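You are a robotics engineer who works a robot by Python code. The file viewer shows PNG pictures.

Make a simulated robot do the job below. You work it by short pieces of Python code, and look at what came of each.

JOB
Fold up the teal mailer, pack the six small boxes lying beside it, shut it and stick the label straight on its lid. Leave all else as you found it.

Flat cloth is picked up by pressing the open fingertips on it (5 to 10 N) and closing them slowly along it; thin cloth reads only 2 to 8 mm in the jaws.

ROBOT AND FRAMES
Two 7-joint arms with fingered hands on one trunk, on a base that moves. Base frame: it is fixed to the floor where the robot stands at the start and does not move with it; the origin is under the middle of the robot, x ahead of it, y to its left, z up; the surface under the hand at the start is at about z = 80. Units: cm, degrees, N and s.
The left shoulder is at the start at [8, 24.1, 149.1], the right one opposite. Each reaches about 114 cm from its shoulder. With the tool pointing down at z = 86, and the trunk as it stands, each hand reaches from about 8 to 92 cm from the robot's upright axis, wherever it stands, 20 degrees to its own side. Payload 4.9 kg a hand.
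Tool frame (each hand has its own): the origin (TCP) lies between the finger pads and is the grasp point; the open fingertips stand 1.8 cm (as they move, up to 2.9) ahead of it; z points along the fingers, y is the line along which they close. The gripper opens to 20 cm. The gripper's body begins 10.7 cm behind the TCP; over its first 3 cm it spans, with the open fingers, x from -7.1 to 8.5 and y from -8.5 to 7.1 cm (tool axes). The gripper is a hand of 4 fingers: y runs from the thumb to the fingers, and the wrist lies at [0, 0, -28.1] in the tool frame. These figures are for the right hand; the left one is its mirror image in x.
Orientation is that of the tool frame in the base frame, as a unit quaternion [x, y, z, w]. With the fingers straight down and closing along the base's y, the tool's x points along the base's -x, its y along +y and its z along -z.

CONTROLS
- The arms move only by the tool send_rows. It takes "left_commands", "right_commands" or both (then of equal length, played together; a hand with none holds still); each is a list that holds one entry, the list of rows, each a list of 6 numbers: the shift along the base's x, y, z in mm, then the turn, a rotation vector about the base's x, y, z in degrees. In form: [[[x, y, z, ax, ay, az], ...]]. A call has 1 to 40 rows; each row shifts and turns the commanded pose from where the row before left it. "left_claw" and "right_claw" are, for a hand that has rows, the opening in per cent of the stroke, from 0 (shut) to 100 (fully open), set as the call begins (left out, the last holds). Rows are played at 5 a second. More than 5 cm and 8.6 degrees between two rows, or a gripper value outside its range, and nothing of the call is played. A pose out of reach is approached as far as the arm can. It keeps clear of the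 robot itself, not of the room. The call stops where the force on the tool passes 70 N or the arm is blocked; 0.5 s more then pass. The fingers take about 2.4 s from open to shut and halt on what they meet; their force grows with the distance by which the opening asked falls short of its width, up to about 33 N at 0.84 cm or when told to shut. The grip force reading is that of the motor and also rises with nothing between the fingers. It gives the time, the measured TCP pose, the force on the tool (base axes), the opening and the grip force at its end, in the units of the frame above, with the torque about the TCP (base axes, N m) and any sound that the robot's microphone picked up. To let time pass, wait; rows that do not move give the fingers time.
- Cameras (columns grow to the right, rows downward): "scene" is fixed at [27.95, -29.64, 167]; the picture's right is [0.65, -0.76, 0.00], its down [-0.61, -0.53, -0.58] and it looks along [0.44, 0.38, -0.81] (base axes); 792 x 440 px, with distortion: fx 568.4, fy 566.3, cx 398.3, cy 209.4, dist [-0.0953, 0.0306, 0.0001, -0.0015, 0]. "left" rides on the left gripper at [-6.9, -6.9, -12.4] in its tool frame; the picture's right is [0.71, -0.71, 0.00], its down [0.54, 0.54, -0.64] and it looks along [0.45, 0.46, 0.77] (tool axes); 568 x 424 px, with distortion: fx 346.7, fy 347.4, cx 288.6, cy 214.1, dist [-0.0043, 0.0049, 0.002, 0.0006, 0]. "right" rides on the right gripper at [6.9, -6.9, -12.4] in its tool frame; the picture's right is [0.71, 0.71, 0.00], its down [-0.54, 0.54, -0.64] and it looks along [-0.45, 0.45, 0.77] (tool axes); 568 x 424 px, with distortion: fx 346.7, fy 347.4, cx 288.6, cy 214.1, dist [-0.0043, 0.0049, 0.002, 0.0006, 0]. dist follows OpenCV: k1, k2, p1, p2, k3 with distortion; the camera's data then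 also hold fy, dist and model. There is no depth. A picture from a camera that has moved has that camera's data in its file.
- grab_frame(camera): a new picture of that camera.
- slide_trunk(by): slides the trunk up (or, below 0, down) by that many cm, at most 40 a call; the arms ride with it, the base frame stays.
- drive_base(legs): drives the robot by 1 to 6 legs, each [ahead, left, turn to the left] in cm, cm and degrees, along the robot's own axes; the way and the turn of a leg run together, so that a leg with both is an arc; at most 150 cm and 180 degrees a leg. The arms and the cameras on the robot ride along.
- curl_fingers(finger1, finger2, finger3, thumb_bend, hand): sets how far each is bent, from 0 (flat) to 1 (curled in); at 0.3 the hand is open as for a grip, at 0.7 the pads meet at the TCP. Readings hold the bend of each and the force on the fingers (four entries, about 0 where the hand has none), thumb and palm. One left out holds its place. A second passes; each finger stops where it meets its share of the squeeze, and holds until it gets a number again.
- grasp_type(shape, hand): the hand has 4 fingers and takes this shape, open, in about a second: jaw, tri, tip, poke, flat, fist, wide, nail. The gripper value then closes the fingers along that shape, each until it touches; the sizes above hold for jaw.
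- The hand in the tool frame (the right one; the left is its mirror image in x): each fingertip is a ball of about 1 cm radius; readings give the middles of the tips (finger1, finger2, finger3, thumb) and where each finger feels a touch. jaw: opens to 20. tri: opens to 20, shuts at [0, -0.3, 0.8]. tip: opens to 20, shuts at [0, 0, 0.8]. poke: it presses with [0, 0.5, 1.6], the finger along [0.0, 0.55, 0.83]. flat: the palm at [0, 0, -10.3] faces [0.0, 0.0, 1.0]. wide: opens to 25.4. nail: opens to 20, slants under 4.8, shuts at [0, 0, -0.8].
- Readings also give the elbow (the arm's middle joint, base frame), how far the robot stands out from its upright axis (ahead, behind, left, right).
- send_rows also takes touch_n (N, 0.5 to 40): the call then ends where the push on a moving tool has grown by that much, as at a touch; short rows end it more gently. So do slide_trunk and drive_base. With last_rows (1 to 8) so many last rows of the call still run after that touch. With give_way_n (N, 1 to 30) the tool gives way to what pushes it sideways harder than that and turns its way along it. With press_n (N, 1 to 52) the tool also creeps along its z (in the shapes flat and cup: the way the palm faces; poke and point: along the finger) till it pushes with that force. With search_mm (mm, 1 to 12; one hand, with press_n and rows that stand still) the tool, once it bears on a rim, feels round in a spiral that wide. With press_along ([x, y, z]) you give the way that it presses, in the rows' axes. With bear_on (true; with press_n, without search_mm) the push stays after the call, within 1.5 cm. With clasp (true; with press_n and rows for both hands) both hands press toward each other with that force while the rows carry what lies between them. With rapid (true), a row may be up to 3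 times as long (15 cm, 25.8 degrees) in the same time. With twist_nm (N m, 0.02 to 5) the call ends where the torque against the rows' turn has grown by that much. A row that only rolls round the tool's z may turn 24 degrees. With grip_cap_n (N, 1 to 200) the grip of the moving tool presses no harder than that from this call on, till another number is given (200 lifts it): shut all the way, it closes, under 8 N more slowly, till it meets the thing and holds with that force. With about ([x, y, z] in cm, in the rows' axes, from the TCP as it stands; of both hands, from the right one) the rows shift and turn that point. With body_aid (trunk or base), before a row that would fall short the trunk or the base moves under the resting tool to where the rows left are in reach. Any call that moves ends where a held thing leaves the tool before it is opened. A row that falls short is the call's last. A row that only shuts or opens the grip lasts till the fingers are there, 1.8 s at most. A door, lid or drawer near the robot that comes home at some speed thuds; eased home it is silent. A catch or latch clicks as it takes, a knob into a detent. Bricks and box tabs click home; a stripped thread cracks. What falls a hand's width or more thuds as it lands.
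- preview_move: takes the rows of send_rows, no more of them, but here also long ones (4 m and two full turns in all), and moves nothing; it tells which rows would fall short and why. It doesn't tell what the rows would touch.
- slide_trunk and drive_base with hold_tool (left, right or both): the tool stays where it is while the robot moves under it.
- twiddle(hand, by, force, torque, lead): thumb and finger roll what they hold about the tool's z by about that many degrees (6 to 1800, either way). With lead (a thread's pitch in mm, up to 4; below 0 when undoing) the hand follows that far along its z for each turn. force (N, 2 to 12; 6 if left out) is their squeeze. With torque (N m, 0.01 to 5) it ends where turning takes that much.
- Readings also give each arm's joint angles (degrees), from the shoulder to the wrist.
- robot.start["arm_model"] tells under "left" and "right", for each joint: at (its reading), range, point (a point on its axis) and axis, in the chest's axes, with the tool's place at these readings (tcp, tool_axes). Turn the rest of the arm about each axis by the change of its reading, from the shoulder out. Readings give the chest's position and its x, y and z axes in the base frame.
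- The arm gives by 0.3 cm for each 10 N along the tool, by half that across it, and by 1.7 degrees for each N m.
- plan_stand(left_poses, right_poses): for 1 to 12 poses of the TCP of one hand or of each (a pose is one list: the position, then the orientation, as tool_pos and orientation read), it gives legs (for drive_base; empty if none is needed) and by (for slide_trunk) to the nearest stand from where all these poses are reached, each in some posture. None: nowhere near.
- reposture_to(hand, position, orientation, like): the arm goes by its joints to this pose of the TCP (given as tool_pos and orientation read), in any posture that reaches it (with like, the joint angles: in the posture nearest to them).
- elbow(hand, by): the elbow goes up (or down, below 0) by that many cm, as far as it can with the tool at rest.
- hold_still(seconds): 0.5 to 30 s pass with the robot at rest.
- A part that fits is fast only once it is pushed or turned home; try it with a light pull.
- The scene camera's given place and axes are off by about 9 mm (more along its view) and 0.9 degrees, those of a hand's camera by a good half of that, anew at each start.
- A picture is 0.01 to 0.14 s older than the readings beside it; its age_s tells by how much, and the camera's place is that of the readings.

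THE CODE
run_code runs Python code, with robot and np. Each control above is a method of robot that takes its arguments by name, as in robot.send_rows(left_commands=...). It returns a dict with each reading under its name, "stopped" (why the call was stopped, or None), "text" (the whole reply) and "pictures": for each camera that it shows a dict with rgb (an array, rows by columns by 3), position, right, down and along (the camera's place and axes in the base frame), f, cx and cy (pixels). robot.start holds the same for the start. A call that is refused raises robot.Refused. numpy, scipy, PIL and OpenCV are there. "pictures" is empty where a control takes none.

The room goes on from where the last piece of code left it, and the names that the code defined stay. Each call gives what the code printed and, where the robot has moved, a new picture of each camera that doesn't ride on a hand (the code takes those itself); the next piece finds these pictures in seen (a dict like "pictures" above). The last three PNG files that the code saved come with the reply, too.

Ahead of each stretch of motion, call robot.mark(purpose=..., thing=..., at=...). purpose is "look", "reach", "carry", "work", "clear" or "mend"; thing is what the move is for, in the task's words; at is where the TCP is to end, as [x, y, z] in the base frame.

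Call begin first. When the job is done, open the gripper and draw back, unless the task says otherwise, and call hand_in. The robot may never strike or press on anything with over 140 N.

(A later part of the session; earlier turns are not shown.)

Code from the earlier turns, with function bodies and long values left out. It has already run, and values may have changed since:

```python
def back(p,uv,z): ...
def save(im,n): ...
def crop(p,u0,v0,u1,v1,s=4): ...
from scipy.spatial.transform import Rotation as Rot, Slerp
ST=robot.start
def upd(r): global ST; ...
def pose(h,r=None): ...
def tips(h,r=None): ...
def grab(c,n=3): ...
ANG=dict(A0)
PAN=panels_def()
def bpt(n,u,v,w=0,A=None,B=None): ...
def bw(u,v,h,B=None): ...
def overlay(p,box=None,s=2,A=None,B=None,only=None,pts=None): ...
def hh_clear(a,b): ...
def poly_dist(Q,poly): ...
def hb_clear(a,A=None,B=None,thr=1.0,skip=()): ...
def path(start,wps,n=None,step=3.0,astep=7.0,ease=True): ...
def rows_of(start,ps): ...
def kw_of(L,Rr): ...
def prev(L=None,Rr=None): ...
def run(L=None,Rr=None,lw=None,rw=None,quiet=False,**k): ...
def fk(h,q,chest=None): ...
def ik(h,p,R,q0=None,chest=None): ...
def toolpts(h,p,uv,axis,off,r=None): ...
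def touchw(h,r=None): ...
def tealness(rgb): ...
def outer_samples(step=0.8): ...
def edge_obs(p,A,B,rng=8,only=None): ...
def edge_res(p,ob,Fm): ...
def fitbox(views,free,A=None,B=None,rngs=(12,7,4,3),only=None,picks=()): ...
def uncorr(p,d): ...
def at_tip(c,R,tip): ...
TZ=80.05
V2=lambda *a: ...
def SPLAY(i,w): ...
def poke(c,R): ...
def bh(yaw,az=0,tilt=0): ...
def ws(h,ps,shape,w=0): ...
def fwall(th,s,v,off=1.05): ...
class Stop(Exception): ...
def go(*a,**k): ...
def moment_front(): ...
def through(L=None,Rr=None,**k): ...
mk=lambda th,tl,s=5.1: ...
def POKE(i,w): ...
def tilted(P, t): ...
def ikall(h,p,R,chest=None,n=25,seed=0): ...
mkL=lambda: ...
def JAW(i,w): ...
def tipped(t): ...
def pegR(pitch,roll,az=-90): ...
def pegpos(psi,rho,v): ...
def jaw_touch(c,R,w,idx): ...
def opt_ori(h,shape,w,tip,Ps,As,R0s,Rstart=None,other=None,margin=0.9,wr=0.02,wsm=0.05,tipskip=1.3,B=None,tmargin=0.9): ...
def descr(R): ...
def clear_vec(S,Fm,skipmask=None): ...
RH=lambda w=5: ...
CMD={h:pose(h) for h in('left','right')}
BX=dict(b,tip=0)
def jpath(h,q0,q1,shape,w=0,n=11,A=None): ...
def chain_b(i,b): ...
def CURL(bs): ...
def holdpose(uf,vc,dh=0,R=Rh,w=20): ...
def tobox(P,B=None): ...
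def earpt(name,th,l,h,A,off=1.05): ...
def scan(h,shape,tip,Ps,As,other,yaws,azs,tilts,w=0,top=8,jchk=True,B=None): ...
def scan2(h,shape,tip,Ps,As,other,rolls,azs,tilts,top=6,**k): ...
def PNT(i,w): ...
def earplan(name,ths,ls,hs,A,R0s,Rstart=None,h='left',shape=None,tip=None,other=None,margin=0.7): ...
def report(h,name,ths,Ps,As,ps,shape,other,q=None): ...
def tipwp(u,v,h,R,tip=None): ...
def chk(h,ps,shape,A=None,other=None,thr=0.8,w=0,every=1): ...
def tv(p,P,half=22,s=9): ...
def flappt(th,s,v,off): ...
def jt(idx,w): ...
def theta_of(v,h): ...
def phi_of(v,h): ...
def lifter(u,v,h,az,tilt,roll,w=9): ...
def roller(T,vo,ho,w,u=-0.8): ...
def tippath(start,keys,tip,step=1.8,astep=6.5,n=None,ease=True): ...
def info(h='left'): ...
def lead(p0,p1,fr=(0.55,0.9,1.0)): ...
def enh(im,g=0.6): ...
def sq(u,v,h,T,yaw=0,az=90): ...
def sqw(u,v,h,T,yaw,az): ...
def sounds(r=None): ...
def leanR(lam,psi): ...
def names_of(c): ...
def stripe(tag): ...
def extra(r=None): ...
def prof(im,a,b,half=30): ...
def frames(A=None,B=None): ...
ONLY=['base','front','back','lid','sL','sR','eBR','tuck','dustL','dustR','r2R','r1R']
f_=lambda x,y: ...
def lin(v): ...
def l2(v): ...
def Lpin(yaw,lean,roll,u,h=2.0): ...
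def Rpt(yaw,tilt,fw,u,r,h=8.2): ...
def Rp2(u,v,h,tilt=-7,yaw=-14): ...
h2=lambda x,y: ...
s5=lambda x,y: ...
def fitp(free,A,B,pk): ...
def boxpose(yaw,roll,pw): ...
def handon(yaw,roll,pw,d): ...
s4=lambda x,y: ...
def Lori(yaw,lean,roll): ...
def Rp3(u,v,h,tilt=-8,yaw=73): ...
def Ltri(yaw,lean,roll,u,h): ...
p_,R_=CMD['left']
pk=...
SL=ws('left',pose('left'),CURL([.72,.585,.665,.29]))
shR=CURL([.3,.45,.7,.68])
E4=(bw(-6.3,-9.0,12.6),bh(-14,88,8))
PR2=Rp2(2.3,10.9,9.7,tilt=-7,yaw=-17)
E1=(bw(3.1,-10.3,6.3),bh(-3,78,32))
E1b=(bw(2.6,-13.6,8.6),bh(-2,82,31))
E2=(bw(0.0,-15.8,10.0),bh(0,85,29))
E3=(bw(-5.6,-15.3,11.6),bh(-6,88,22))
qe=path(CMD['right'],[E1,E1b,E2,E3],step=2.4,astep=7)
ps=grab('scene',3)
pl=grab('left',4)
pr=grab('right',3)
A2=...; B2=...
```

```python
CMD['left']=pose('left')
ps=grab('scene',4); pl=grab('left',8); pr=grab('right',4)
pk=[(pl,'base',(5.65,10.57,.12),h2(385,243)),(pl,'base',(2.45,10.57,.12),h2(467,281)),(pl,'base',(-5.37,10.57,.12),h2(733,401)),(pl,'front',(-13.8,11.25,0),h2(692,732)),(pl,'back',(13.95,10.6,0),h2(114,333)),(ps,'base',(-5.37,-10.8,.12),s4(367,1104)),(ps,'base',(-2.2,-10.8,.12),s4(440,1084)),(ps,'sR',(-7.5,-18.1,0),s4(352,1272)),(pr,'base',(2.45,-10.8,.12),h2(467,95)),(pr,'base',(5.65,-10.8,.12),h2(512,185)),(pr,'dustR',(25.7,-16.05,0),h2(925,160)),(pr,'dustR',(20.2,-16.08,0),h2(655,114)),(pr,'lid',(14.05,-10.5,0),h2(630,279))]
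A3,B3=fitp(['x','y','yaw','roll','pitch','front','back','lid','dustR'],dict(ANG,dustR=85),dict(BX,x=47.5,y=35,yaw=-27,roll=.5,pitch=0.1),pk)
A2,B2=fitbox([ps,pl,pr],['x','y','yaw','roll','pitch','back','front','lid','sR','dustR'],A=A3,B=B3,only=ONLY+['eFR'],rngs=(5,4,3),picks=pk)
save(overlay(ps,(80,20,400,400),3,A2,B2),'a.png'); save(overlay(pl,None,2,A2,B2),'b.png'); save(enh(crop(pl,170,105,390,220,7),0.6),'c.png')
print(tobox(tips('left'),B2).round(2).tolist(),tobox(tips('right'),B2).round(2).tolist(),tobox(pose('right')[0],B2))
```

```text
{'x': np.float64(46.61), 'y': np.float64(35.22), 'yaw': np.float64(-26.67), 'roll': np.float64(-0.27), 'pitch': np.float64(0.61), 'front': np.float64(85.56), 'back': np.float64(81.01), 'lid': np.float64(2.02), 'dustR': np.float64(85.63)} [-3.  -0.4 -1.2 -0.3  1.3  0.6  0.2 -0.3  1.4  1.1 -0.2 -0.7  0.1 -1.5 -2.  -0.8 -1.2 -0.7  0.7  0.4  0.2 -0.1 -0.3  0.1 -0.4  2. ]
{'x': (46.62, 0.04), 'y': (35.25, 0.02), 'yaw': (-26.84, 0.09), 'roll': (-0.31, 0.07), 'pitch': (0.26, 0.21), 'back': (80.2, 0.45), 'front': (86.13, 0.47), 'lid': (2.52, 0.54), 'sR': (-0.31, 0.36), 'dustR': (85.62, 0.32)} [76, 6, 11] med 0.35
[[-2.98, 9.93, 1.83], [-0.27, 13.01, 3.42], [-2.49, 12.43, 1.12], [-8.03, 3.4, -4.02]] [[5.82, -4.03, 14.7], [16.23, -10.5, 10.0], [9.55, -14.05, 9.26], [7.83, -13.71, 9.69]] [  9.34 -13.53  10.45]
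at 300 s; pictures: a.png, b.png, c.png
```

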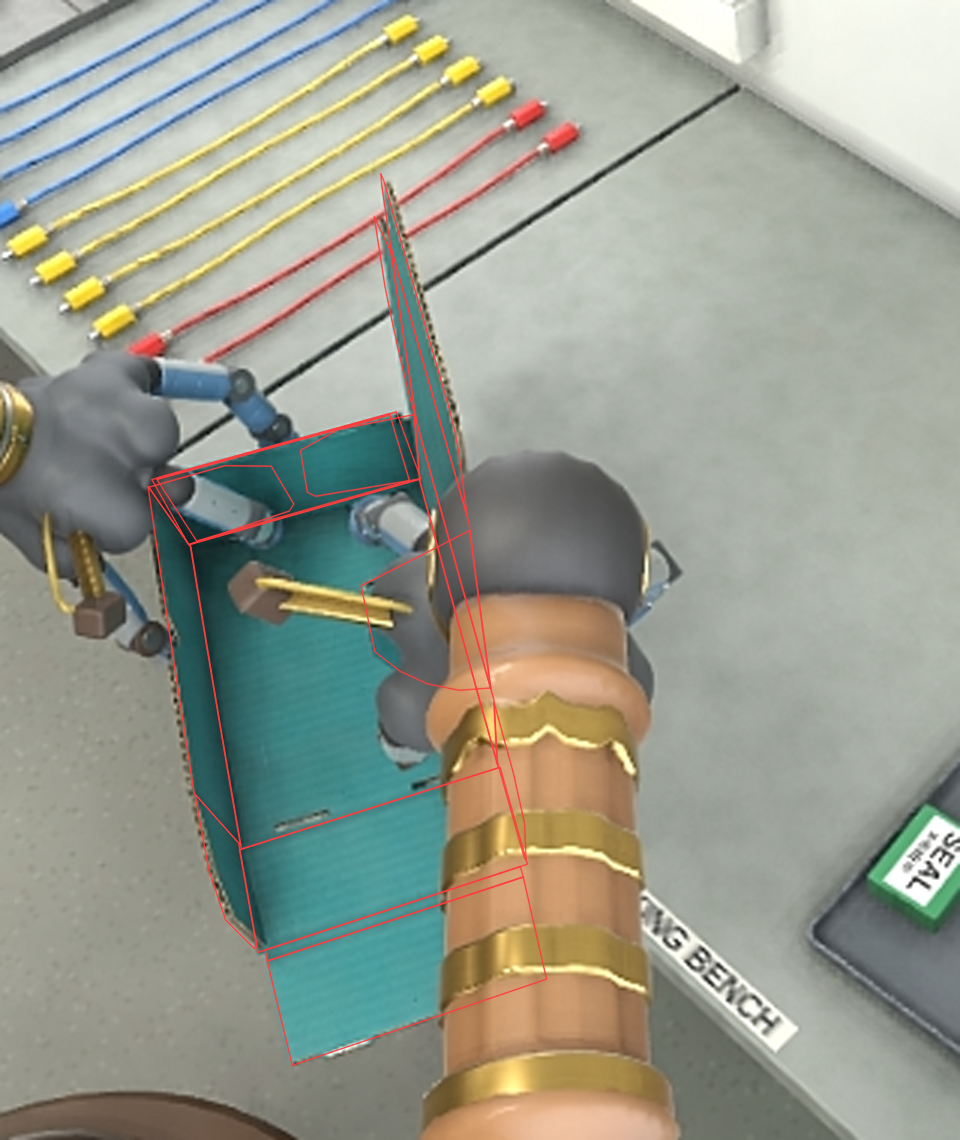

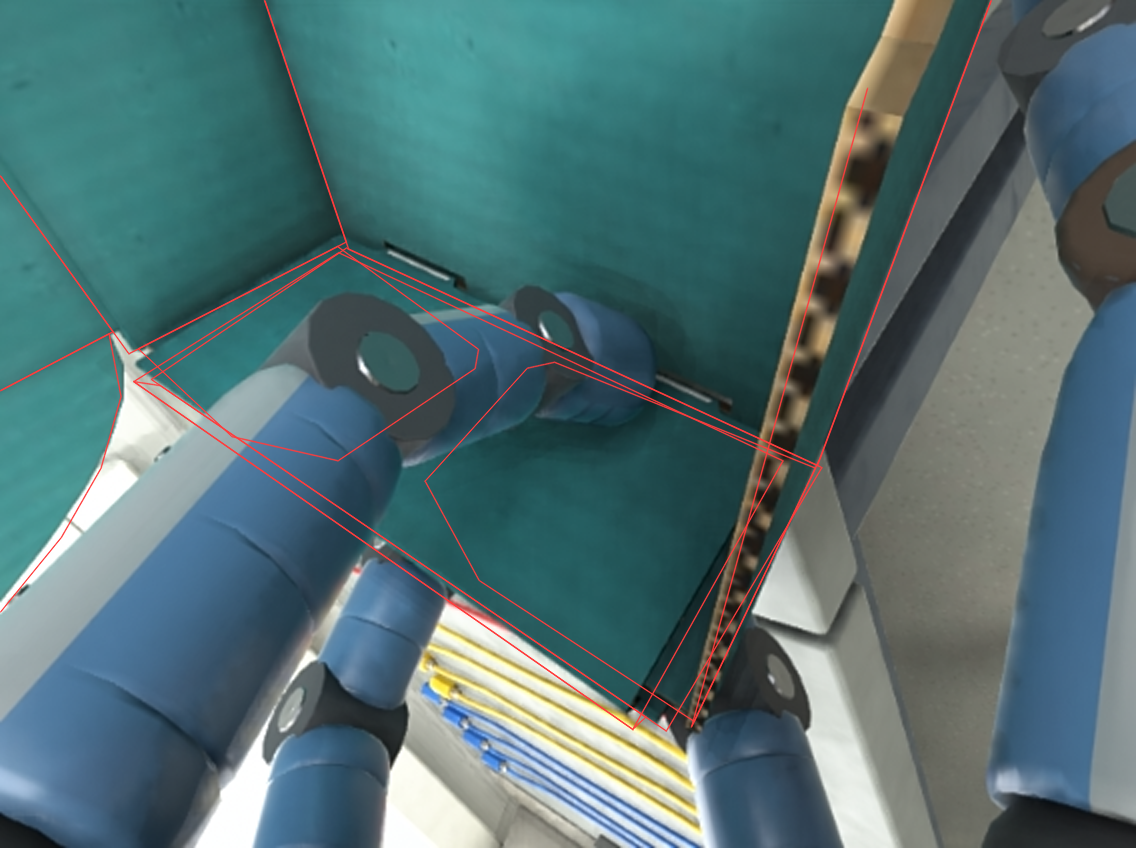

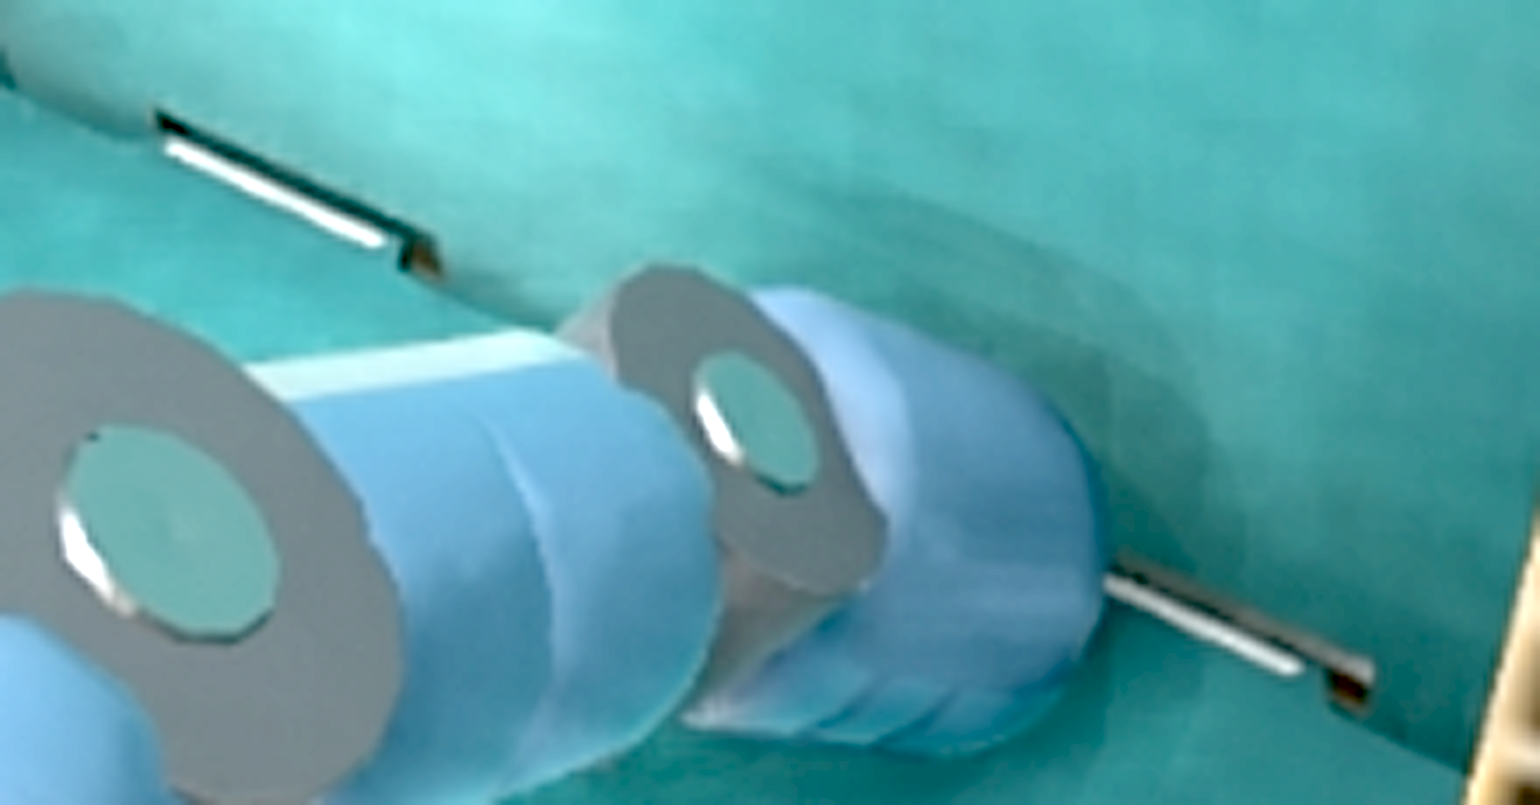

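```python
BX.update(x=B2['x'],y=B2['y'],yaw=B2['yaw']); ANG.update(front=86,back=80.5,lid=2.5,dustR=85.6,sR=0,r1L=55,r2L=125)
SL=ws('left',pose('left'),CURL([.72,.605,.665,.29]))
S=ws('right',pose('right'),shR); print(descr(pose('right')[1]),hb_clear(S,thr=1.5))
print(tobox(S[0][[0,5,9,12,13,18,22,25,26,31,38,39,44,51],:3]).round(1).tolist())
print(tobox(np.array([bpt('dustR',*q) for q in PAN['dustR'][3]])).round(1).tolist())
def gap(P,shape=shR,h='right',A=None):
    S=ws(h,P,shape); c=hb_clear(S,A=A,thr=3.0); return min(list(c.values())+[3.0])
def margin(ps_,skipend=0):
    return [round(gap(P),1) for P in ps_]
for name,keys in {
 'a':[(bw(7.5,-15.5,12.8),bh(12,100,28)),(bw(2.0,-18.5,14.0),bh(0,95,24)),(bw(-4.5,-16.5,13.5),bh(-10,90,17)),(bw(-6.2,-9.5,13),bh(-15,88,7))],
 'b':[(bw(6.5,-15.0,12.0),bh(8,100,27)),(bw(1.0,-16.5,12.5),bh(-5,92,22)),(bw(-4.8,-14.5,12.8),bh(-14,90,15)),(bw(-5.8,-8.5,12.8),bh(-17,88,5))]}.items():
    q=path(pose('right'),keys+[Rp2(3.0,10.9,9.8,tilt=-7,yaw=-17)],step=2.6,astep=7)
    print(name,margin(q),[float(hh_clear(ws('right',P,shR),SL)[0]) for P in q[-7:]])
```

```text
yaw -6 az 80 tilt 27 {'lid:f1.0': 0.85, 'tuck:f1.0': 0.95, 'dustR:f1.0': -0.37, 'dustR:f1.1': 1.03}
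[[9.2, -14.1, 22.9], [7.2, -8.4, 19.2], [6.1, -5.0, 17.0], [5.7, -4.0, 14.7], [15.7, -16.6, 20.7], [18.3, -12.8, 15.4], [17.4, -11.3, 11.9], [16.0, -10.7, 9.9], [12.5, -22.8, 18.2], [11.3, -19.1, 12.3], [9.6, -14.0, 9.3], [6.0, -20.2, 20.4], [4.9, -17.2, 14.1], [7.8, -13.7, 9.7]]
[[8.5, -10.5, 6.7], [6.9, -10.6, 7.5], [5.5, -10.8, 9.1], [4.5, -10.8, 11.1], [3.7, -10.9, 13.4], [4.4, -10.9, 18.9], [10.2, -10.5, 20.2]]
a [0.1, 1.0, 1.4, 1.5, 1.9, 3.0, 3.0, 3.0, 3.0, 2.1, 0.9, 0.5, 1.6, 3.0, 2.6, 1.1, 0.2] [1.95, 0.91, 0.42, 0.89, 1.35, -0.02, -0.44]
b [-0.1, 0.6, 0.7, 0.9, 1.9, 3.0, 3.0, 3.0, 2.3, 0.6, 0.3, 1.5, 3.0, 2.6, 1.1, 0.2] [2.36, 1.29, 0.79, 0.96, 1.46, -0.05, -0.44]
at 300 s; pictures: none, as the robot has not moved
```

```python
def Rp4(u,v,h,tilt,yaw,fw=0):
    P=Rpt(yaw,tilt,fw,u,11,h=h); return (P[0]+bw(0,v-10.75,0)-bw(0,0,0),P[1])
def gap2(P,shape=shR):
    c=hb_clear(ws('right',P,shape),thr=3.0,skip=('f1.2',)); k=min(c,key=c.get) if c else ''; return (c.get(k,3.0),k)
cand=[]
for u in (2,3,4,5):
  for yaw in (-15,-25,-35,-45):
    for tilt in (-10,0,8):
      for fw in (0,8):
        P=Rp4(u,10.85,7.9,tilt,yaw,fw); g=gap2(P); hh=hh_clear(ws('right',P,shR),SL)
        cand.append((min(g[0],hh[0]),u,yaw,tilt,fw,g,hh))
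cand.sort(key=lambda c:-c[0])
for c in cand[:14]: print(c)
print(tobox(SL[0][[0,5,9,13,18,22,25],:3]).round(1).tolist(), tobox(SL[0][-4:,:3]).round(1).tolist())
```

```text
(0.15, 2, -15, 8, 0, (0.15, 'lid:f2.0'), (np.float64(0.68), 'f4.0', 'cam'))
(np.float64(-0.1), 2, -15, 0, 0, (0.38, 'lid:f2.0'), (np.float64(-0.1), 'f4.0', 'body'))
(np.float64(-0.33), 3, -15, 0, 8, (-0.1, 'lid:f2.1'), (np.float64(-0.33), 'cam', 'body'))
(np.float64(-0.35), 4, -25, 8, 0, (0.46, 'lid:f2.0'), (np.float64(-0.35), 'f4.0', 'body'))
(np.float64(-0.41), 5, -25, 8, 8, (-0.09, 'lid:f2.1'), (np.float64(-0.41), 'f4.0', 'body'))
(-0.53, 5, -25, 8, 0, (-0.53, 'lid:f2.0'), (np.float64(0.2), 'f4.0', 'body'))
(np.float64(-0.55), 5, -25, 0, 0, (-0.29, 'lid:f2.0'), (np.float64(-0.55), 'f4.0', 'body'))
(np.float64(-0.56), 3, -15, 8, 8, (-0.32, 'lid:f2.1'), (np.float64(-0.56), 'cam', 'body'))
(np.float64(-0.58), 3, -15, -10, 0, (-0.36, 'lid:f2.0'), (np.float64(-0.58), 'f4.0', 'body'))
(-0.62, 3, -15, 0, 0, (-0.62, 'lid:f2.0'), (np.float64(0.3), 'f4.0', 'body'))
(np.float64(-0.69), 3, -25, 8, 0, (1.45, 'lid:f2.0'), (np.float64(-0.69), 'f4.0', 'body'))
(np.float64(-0.71), 4, -25, 8, 8, (0.9, 'lid:f2.1'), (np.float64(-0.71), 'f4.0', 'body'))
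(-0.82, 4, -15, -10, 8, (-0.82, 'lid:f2.1'), (np.float64(-0.46), 'f4.0', 'body'))
(-0.84, 3, -15, 8, 0, (-0.84, 'lid:f2.0'), (np.float64(1.21), 'f4.0', 'body'))
[[-5.5, 5.1, 13.1], [-2.8, 7.5, 7.1], [-1.2, 8.8, 3.8], [-5.9, 12.3, 14.3], [-1.2, 14.5, 9.6], [-0.0, 14.1, 5.9], [-0.1, 13.1, 3.6]] [[-11.4, 8.0, 15.4], [-14.8, 7.0, 20.3], [-18.2, 6.0, 25.2], [-8.9, -1.0, 11.1]]
at 300 s; pictures: none, as the robot has not moved
```

```python
shR=CURL([.3,.68,.7,.68]); shL=CURL([.72,.605,.665,.29])
tl=tips('left'); axl=(tl[2]-tl[0])/np.linalg.norm(tl[2]-tl[0])
def Lrot(a,P=None):
    p,R=P or pose('left'); Q=Rot.from_rotvec(-axl*np.radians(a)); return (tl[0]+Q.apply(p-tl[0]),Q*R)
for a in (0,10,16):
    P=Lrot(a); SL=ws('left',P,shL); print('lean+',a,descr(P[1]),hb_clear(SL,thr=.8,skip=('f1.2','f3.2')))
    cand=[]
    for u in (2,3,4):
      for yaw in (-8,-15,-22,-30):
        for tilt in (-10,0,8):
          for fw in (-5,0):
            Pq=Rp4(u,10.85,7.9,tilt,yaw,fw); g=gap2(Pq,shR); hh=hh_clear(ws('right',Pq,shR),SL)
            cand.append((float(min(g[0],hh[0])),u,yaw,tilt,fw,g,hh[1:],float(hh[0])))
    cand.sort(key=lambda c:-c[0])
    for c in cand[:5]: print('  ',c)
```

```text
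lean+ 0 yaw 19 az -10 tilt 36 {'sL:f2.2': 0.51, 'sL:f3.1': 0.67}
   (1.59, 4, -15, 8, 0, (1.62, 'lid:f2.0'), ('cam', 'body'), 1.59)
   (1.46, 2, -8, 0, -5, (1.48, 'tuck:body'), ('f4.0', 'body'), 1.46)
   (1.43, 3, -15, 8, -5, (1.69, 'lid:body'), ('f4.0', 'body'), 1.43)
   (1.4, 3, -8, 0, 0, (1.4, 'lid:f2.0'), ('cam', 'body'), 1.57)
   (1.27, 2, -8, 8, -5, (1.27, 'lid:body'), ('f4.0', 'cam'), 1.89)
lean+ 10 yaw 23 az -12 tilt 45 {'base:f4.1': 0.75, 'front:f4.1': 0.75, 'sL:f2.2': 0.7, 'sL:f3.1': 0.56, 'r2L:f1.1': 0.73, 'table:f3.1': 0.43}
   (2.09, 2, -8, 8, 0, (2.09, 'r1L:f1.1'), ('f4.0', 'cam'), 2.4)
   (2.09, 3, -15, 8, 0, (2.09, 'r1L:f1.1'), ('f4.0', 'body'), 2.19)
   (2.08, 2, -8, 0, 0, (2.08, 'r1L:f1.1'), ('f4.0', 'body'), 2.36)
   (1.89, 2, -15, 8, -5, (2.07, 'r1L:f1.1'), ('f4.0', 'body'), 1.89)
   (1.87, 3, -15, 0, -5, (1.91, 'tuck:body'), ('f4.0', 'body'), 1.87)
lean+ 16 yaw 26 az -13 tilt 50 {'base:f4.1': 0.46, 'front:f4.1': 0.46, 'eFL:f3.1': 0.73, 'sL:f3.1': 0.48, 'r2L:f1.1': 0.65, 'table:f3.1': 0.13}
   (2.09, 2, -8, 8, 0, (2.09, 'r1L:f1.1'), ('f4.0', 'cam'), 3.02)
   (2.09, 2, -15, 8, 0, (2.09, 'r1L:f1.1'), ('f4.0', 'body'), 2.2)
   (2.09, 3, -15, 8, 0, (2.09, 'r1L:f1.1'), ('f4.0', 'f1.0'), 2.81)
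   (2.08, 2, -8, 0, 0, (2.08, 'r1L:f1.1'), ('f4.0', 'body'), 3.06)
   (2.08, 3, -15, 0, 0, (2.08, 'r1L:f1.1'), ('f4.0', 'f1.0'), 2.32)
at 300 s; pictures: none, as the robot has not moved
```

```python
SL=ws('left',pose('left'),shL)
PR2=Rp4(3.0,10.85,9.8,-3,-10)
def route(x):
    return [(bw(x[0],x[1],x[2]),bh(10,100,26)),(bw(x[3],x[4],x[5]),bh(0,95,21)),(bw(x[6],x[7],x[8]),bh(-8,90,15)),(bw(x[9],x[10],x[11]),bh(-10,88,7)),PR2]
def score(x,pr_=False):
    q=path(pose('right'),route(x),n=17); g=[];h_=[]
    for k,P in enumerate(q):
        sh=CURL([.3,min(.68,.56+.02*k),.7,.68]); S=ws('right',P,sh); c=hb_clear(S,thr=2.0); g.append(min(list(c.values())+[2.0])); h_.append(float(hh_clear(S,SL)[0]) if k>8 else 9)
    if pr_: print(np.round(g,1),np.round(h_,1))
    Lq=sum(np.linalg.norm(b[0]-a[0]) for a,b in zip(q[:-1],q[1:]))
    return sum(max(0,1.7-a)**2 for a in g[1:-1])+sum(max(0,2.0-a)**2 for a in h_[:-1])+0.01*Lq
x=np.array([7.0,-15.3,12.5, 1.5,-17.5,13.5, -4.5,-14.5,13.5, -3.5,-6.0,13.2]); sb=score(x,True)
rng=np.random.default_rng(0)
for it in range(160):
    y=x+rng.normal(0,.7,12)*(rng.random(12)<.35); s_=score(y)
    if s_<sb: x,sb=y,s_
print(x.round(1),sb); score(x,True); xr=x
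qe=path(CMD['right'],route(xr),step=2.8,astep=7); print(len(qe)); prev(Rr=qe)
```

```text
[-0.1  0.6  1.   1.3  2.   2.   2.   2.   2.   2.   2.   2.   2.   2.   2.   2.   1.6] [9.  9.  9.  9.  9.  9.  9.  9.  9.  3.4 1.9 1.5 1.7 2.3 2.5 1.4 1.1]
[  3.7 -15.6  14.3   2.8 -16.4  13.9  -4.8 -10.8  13.6  -3.6  -8.8  15. ] 0.30594516211603084
[0.5 1.8 2.  2.  2.  2.  2.  2.  2.  2.  2.  1.7 2.  2.  2.  2.  1.6] [9.  9.  9.  9.  9.  9.  9.  9.  9.  2.8 2.6 2.7 3.1 3.3 3.7 1.9 1.1]
16
every row is in reach
right fingertips at the last pose, as now bent (base frame): [[54.0, 43.6, 90.1], [53.6, 30.5, 90.7], [46.8, 34.0, 90.7], [46.2, 35.7, 90.6]]
at 300 s; pictures: scene
```

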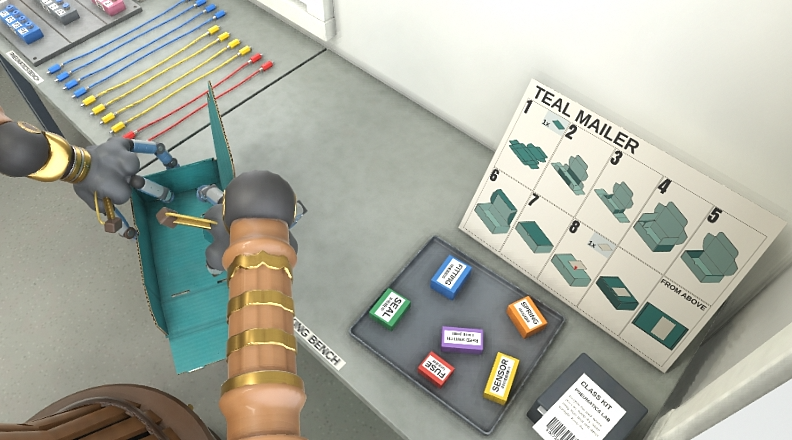

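```python
xr=np.array([5.5,-15.6,13.8, 0.5,-16.5,14.2, -4.8,-12.0,14.2, -3.6,-7.0,14.6]); score(xr,True)
qe=path(CMD['right'],route(xr),step=2.8,astep=7); n1=int(np.argmin([np.linalg.norm(tobox(P[0])-[-2.5,-15.3,14.2]) for P in qe]))+1
upd(robot.curl_fingers(finger2=0.68,hand='right')); print(ST['right_bend'],ST['right_finger forces'])
run(Rr=qe[:n1],quiet=True); info(); print(ST['right_bend'],tobox(pose('right')[0]).round(1))
ps=grab('scene',3); pl=grab('left',4); pr=grab('right',3)
A2,B2=fitbox([ps,pl,pr],['x','y','yaw','roll','pitch','lid'],A=dict(ANG),B=dict(BX,roll=.1,pitch=.1),only=ONLY+['eFR'],rngs=(12,7,4,3))
save(overlay(pl,None,2,A2,B2,only=['front','sL','r1L','r2L','base']),'b.png'); save(overlay(pr,None,2,A2,B2),'c.png')
```

```text
[0.3 1.4 2.  2.  2.  2.  2.  2.  2.  2.  2.  2.  2.  2.  2.  2.  1.6] [9.  9.  9.  9.  9.  9.  9.  9.  9.  2.6 1.8 2.  2.3 2.8 2.6 1.5 1.1]
[0.3, 0.54, 0.7, 0.68] [0.1, 0.0, 0.0, 0.0, 0.0, 0.1]
302.7 stop None w 8.7 F [-0.3, -0.7, 3.8] ff [5.6, 0.1, 9.4, 0.1, 0.0, 0.1] tips [[-2.88, 10.12, 1.78], [-0.3, 13.05, 3.41], [-2.51, 12.46, 1.11], [-8.02, 3.42, -4.04]] | other [-0.1, -0.1, 0.6] [0.1, 0.0, 0.1, 0.1, 0.1, 0.1]
[0.3, 0.68, 0.7, 0.68] [ -2.4 -14.9  14.5]
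{'x': (46.87, 0.05), 'y': (35.05, 0.03), 'yaw': (-27.69, 0.14), 'roll': (0.35, 0.12), 'pitch': (-1.83, 0.44), 'lid': (4.41, 0.53)} [85, 6, 21] med 0.64
at 303 s; pictures: scene, b.png, c.png
```

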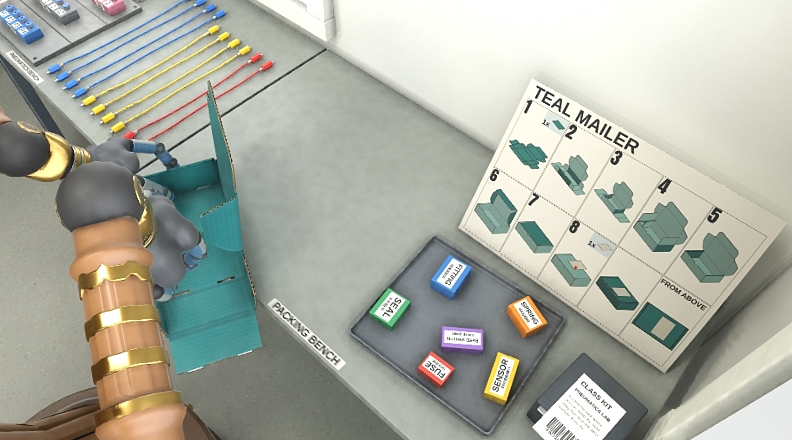

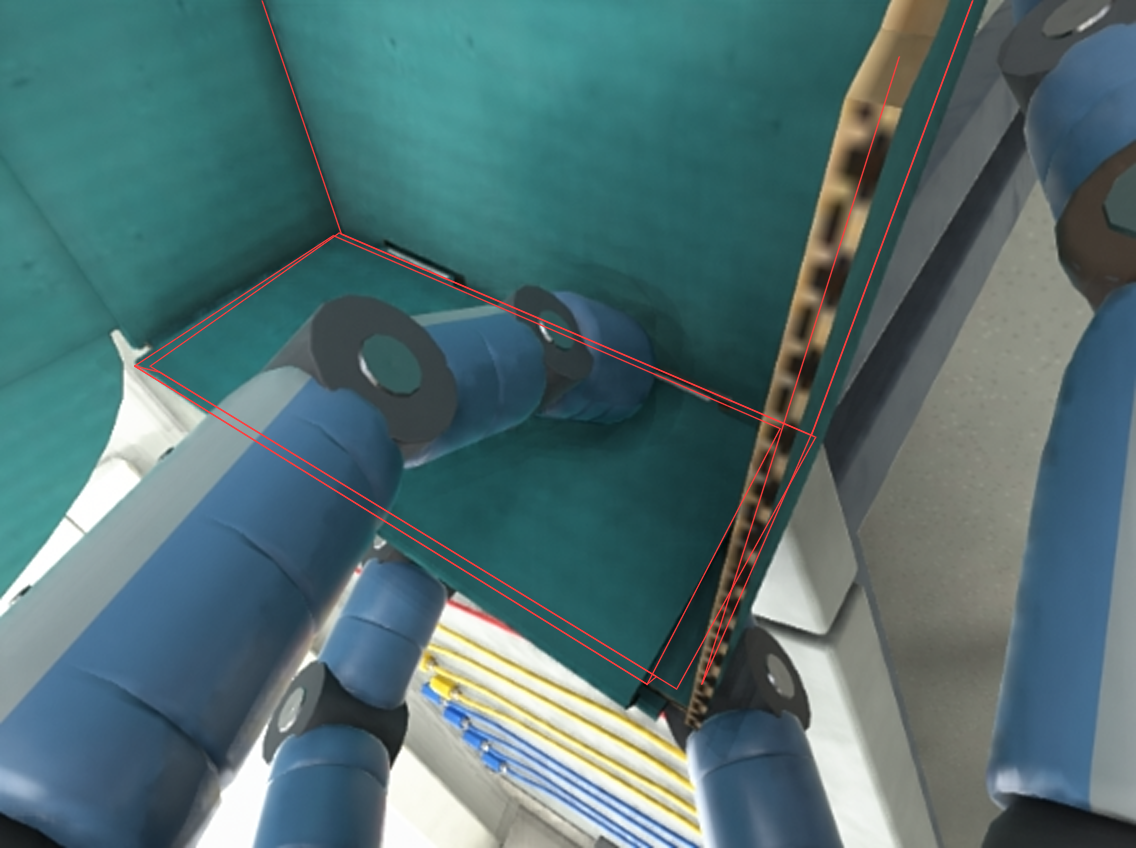

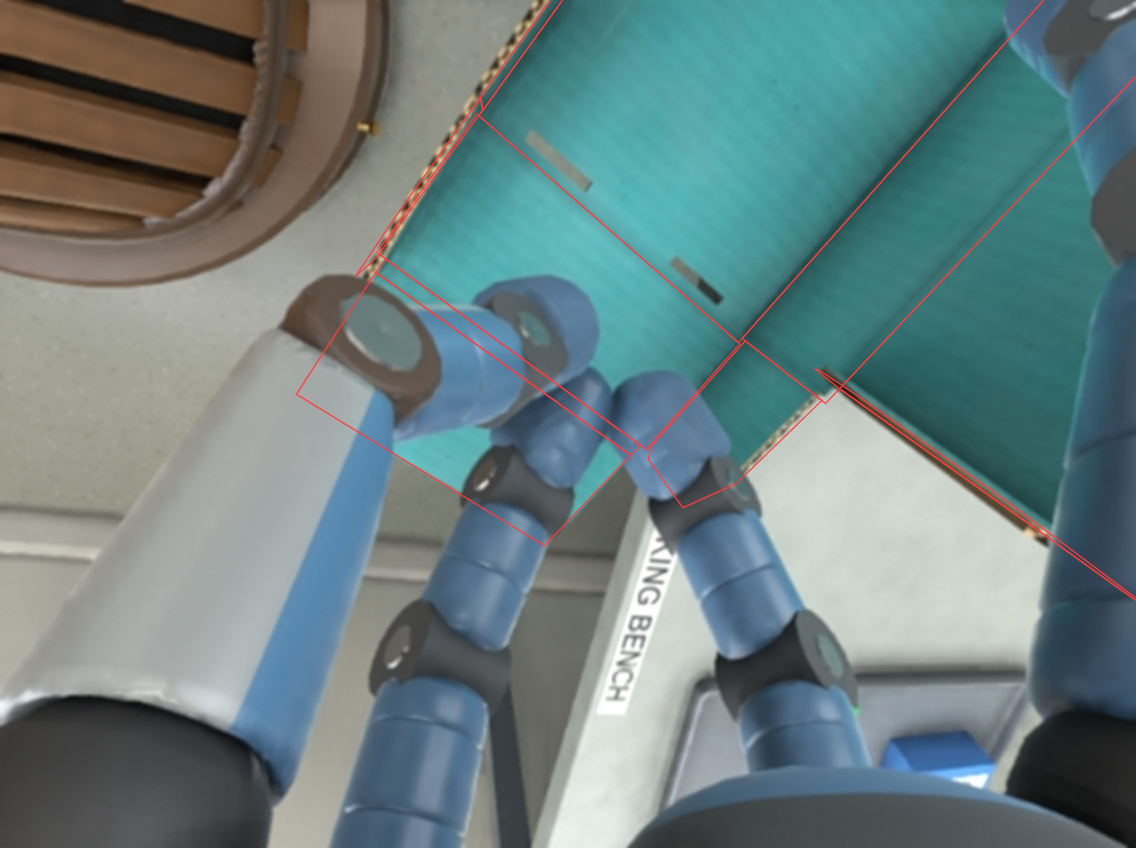

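```python
run(Rr=path(CMD['right'],route(xr)[2:],step=2.6,astep=7),quiet=True); info(); extra(); print(tobox(tips('right')).round(2).tolist())
ps=grab('scene',3); pl=grab('left',4); pr=grab('right',5)
save(overlay(pl,None,2,only=['front','sL','r1L','r2L'],pts=tips('right')),'b.png'); save(overlay(pr,None,2,only=['front','back','sL','r1L','r2L'],pts=tips('right')),'c.png'); save(enh(crop(pr,368,0,568,160,6),.7),'a.png')
```

```text
305.6 stop None w 8.7 F [1.0, -1.7, 3.4] ff [6.0, 0.0, 9.5, 0.0, 0.1, 0.1] tips [[-2.99, 10.02, 1.91], [-0.44, 13.1, 3.51], [-2.65, 12.52, 1.21], [-8.16, 3.47, -3.94]] | other [-0.3, 0.5, 0.2] [0.1, 0.0, 0.0, 0.0, 0.1, 0.1]
   extra: []
[[2.93, 10.75, 9.93], [2.45, -0.26, 10.35], [0.77, -1.05, 10.51], [-0.52, 0.23, 10.46]]
at 306 s; pictures: scene, b.png, c.png, a.png
```

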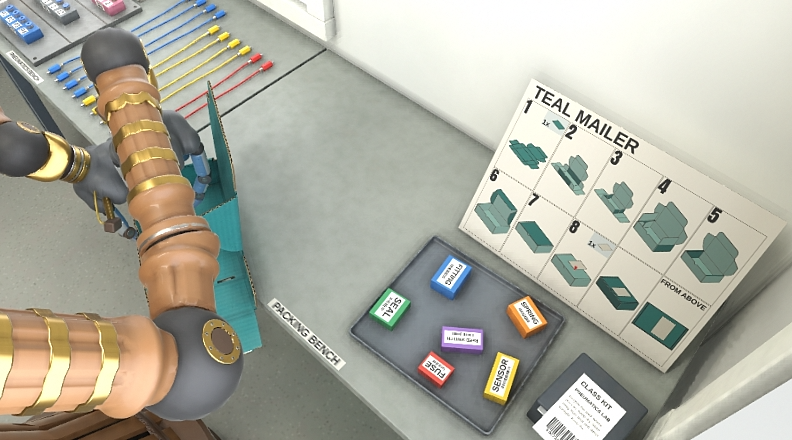

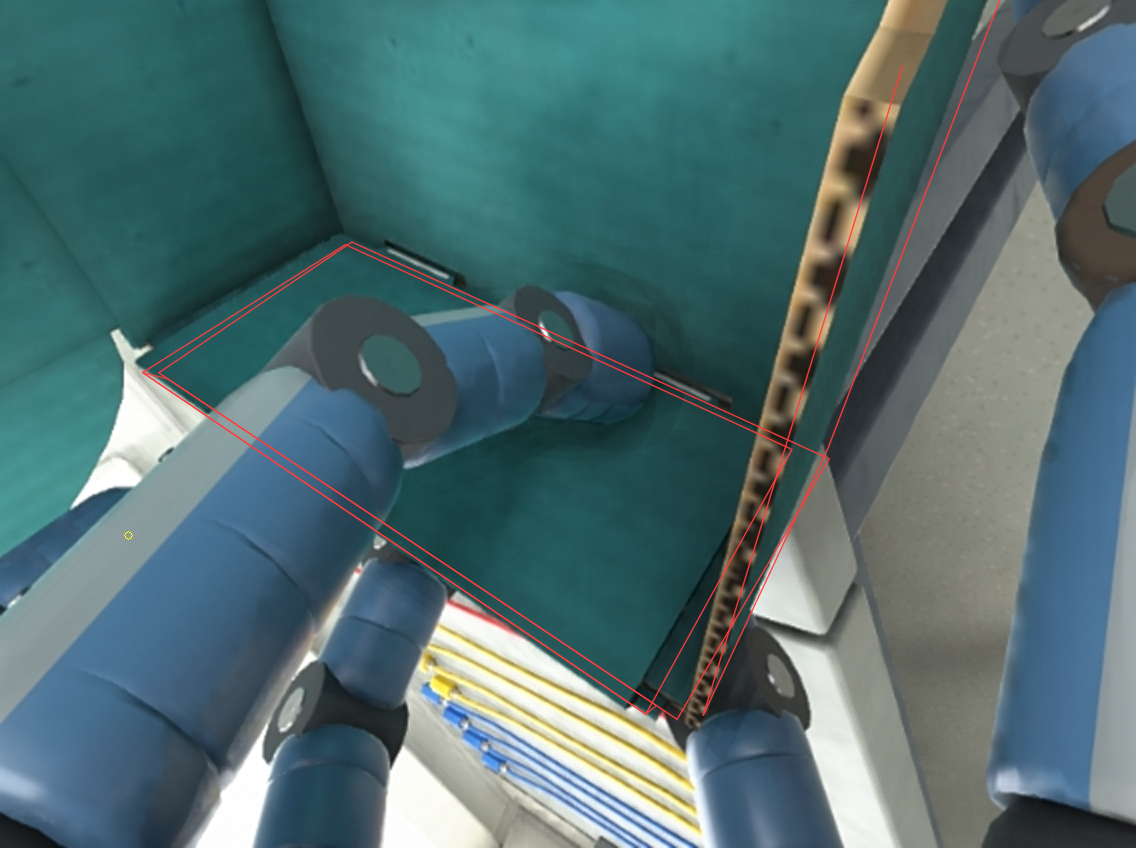

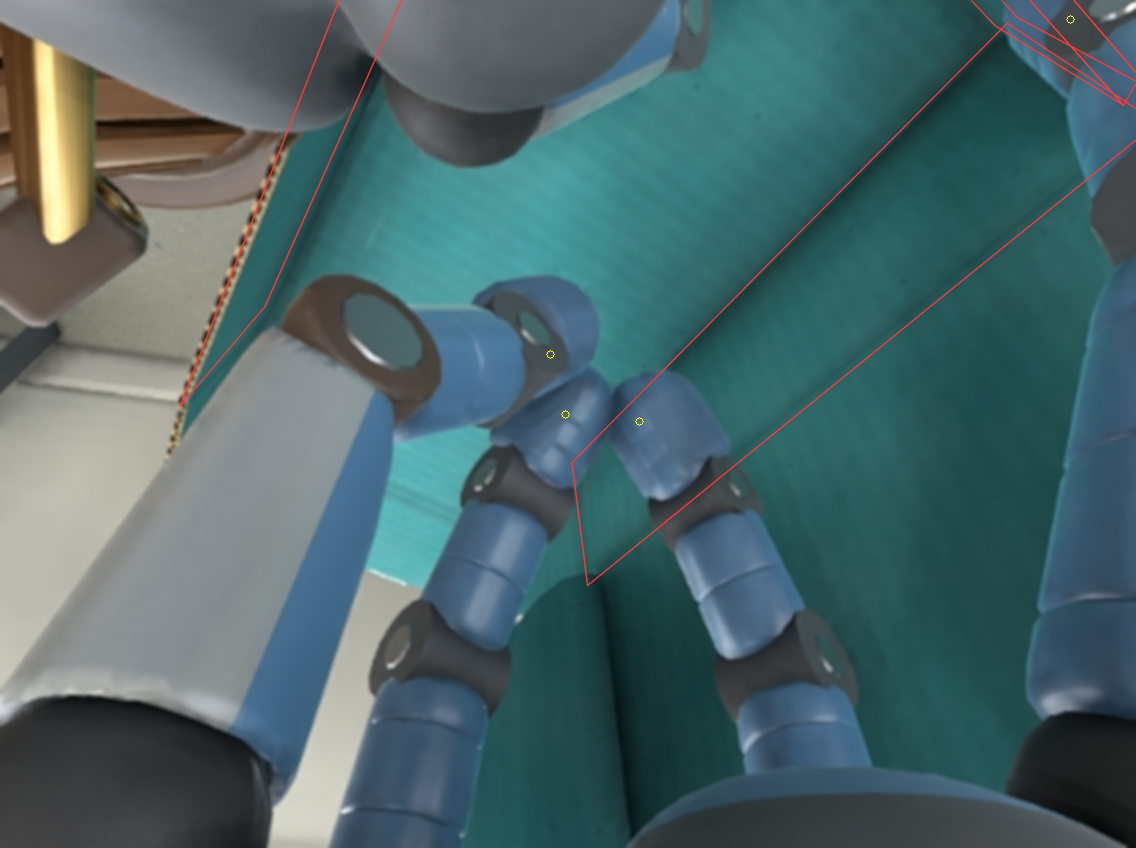

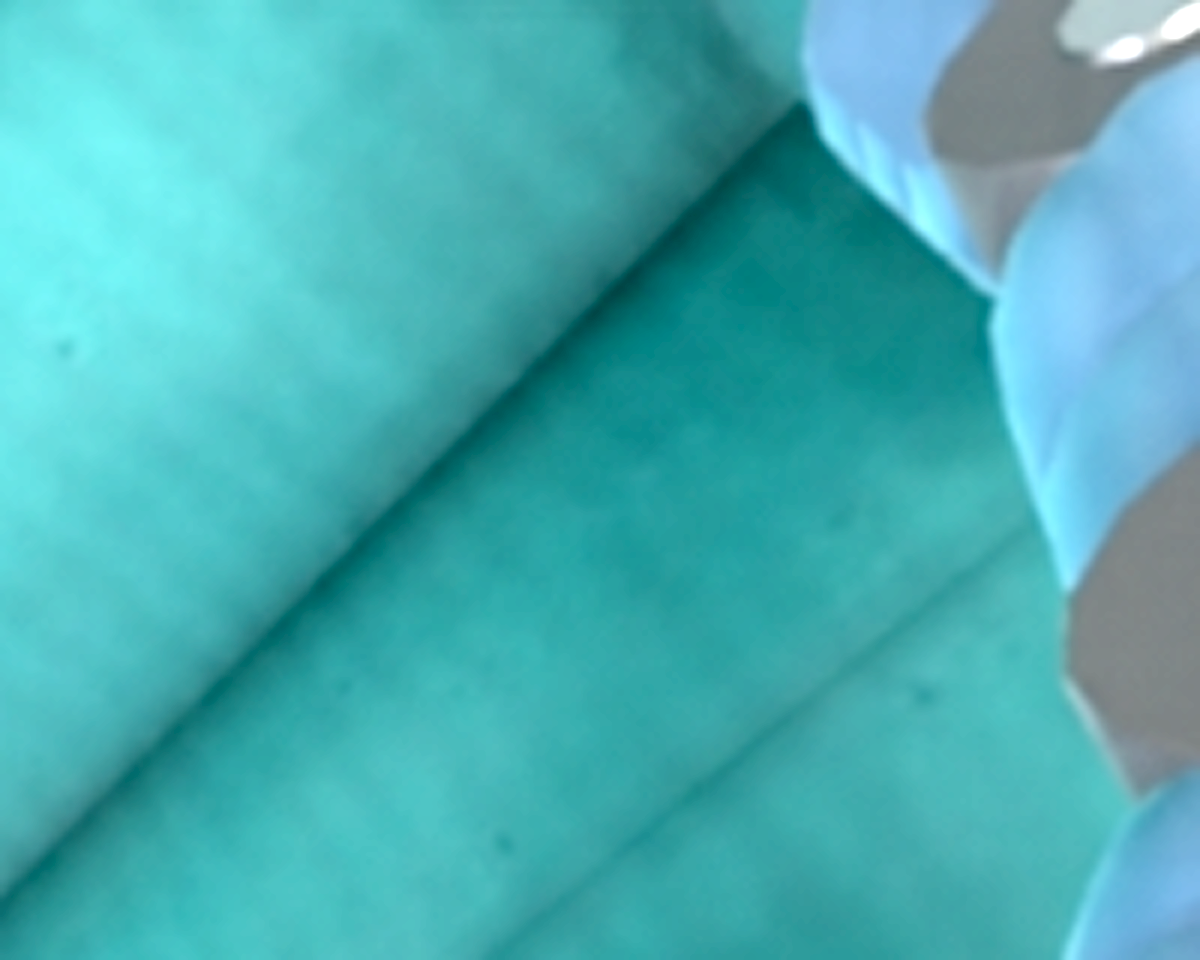

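```python
for xy in ((722,12),(760,58),(795,95)):
    print(tobox(back(pr,np.array([368+(xy[0]+.5)/6-.5,(xy[1]+.5)/6-.5]),TZ+0.5)).round(2))
Pt=Rp4(3.0,10.92,7.6,-3,-10)
robot.mark(purpose='work',thing='left inner wall of the mailer (press its top down)',at=[float(x) for x in Pt[0]])
run(Rr=lead(CMD['right'],Pt,(.4,.7,.9,1,1)),quiet=True); info('right'); extra()
p_,R_=pose('right'); print([tobox(p_+R_.apply(t)).round(2).tolist() for t in ST['right_touch'] if t],ST['right_fingertips'])
pl=grab('left',5); save(enh(crop(pl,170,105,390,220,7),0.6),'c.png'); save(enh(crop(pl,0,0,568,424,2),0.7),'b.png')
```

```text
[[ 6.06 11.    0.5 ]]
[[ 6.69 10.97  0.5 ]]
[[ 7.24 10.98  0.5 ]]
306.7 stop None w 9.53 F [-1.3, -1.1, 2.0] ff [2.4, 0.0, 0.1, 0.0, 0.1, 0.1] tips [[2.68, 10.8, 7.98], [2.23, -0.21, 8.35], [0.55, -1.0, 8.51], [-0.74, 0.27, 8.46]] | other [-0.4, -0.6, 3.1] [5.8, 0.0, 10.8, 0.1, 0.1, 0.1]
   extra: []
[[2.62, 11.04, 7.08]] [[10.96, 0.06, 0.79], [0.03, 1.51, 0.93], [-1.04, -0.01, 0.81], [-0.01, -1.5, 0.8]]
at 307 s; pictures: scene, c.png, b.png
```

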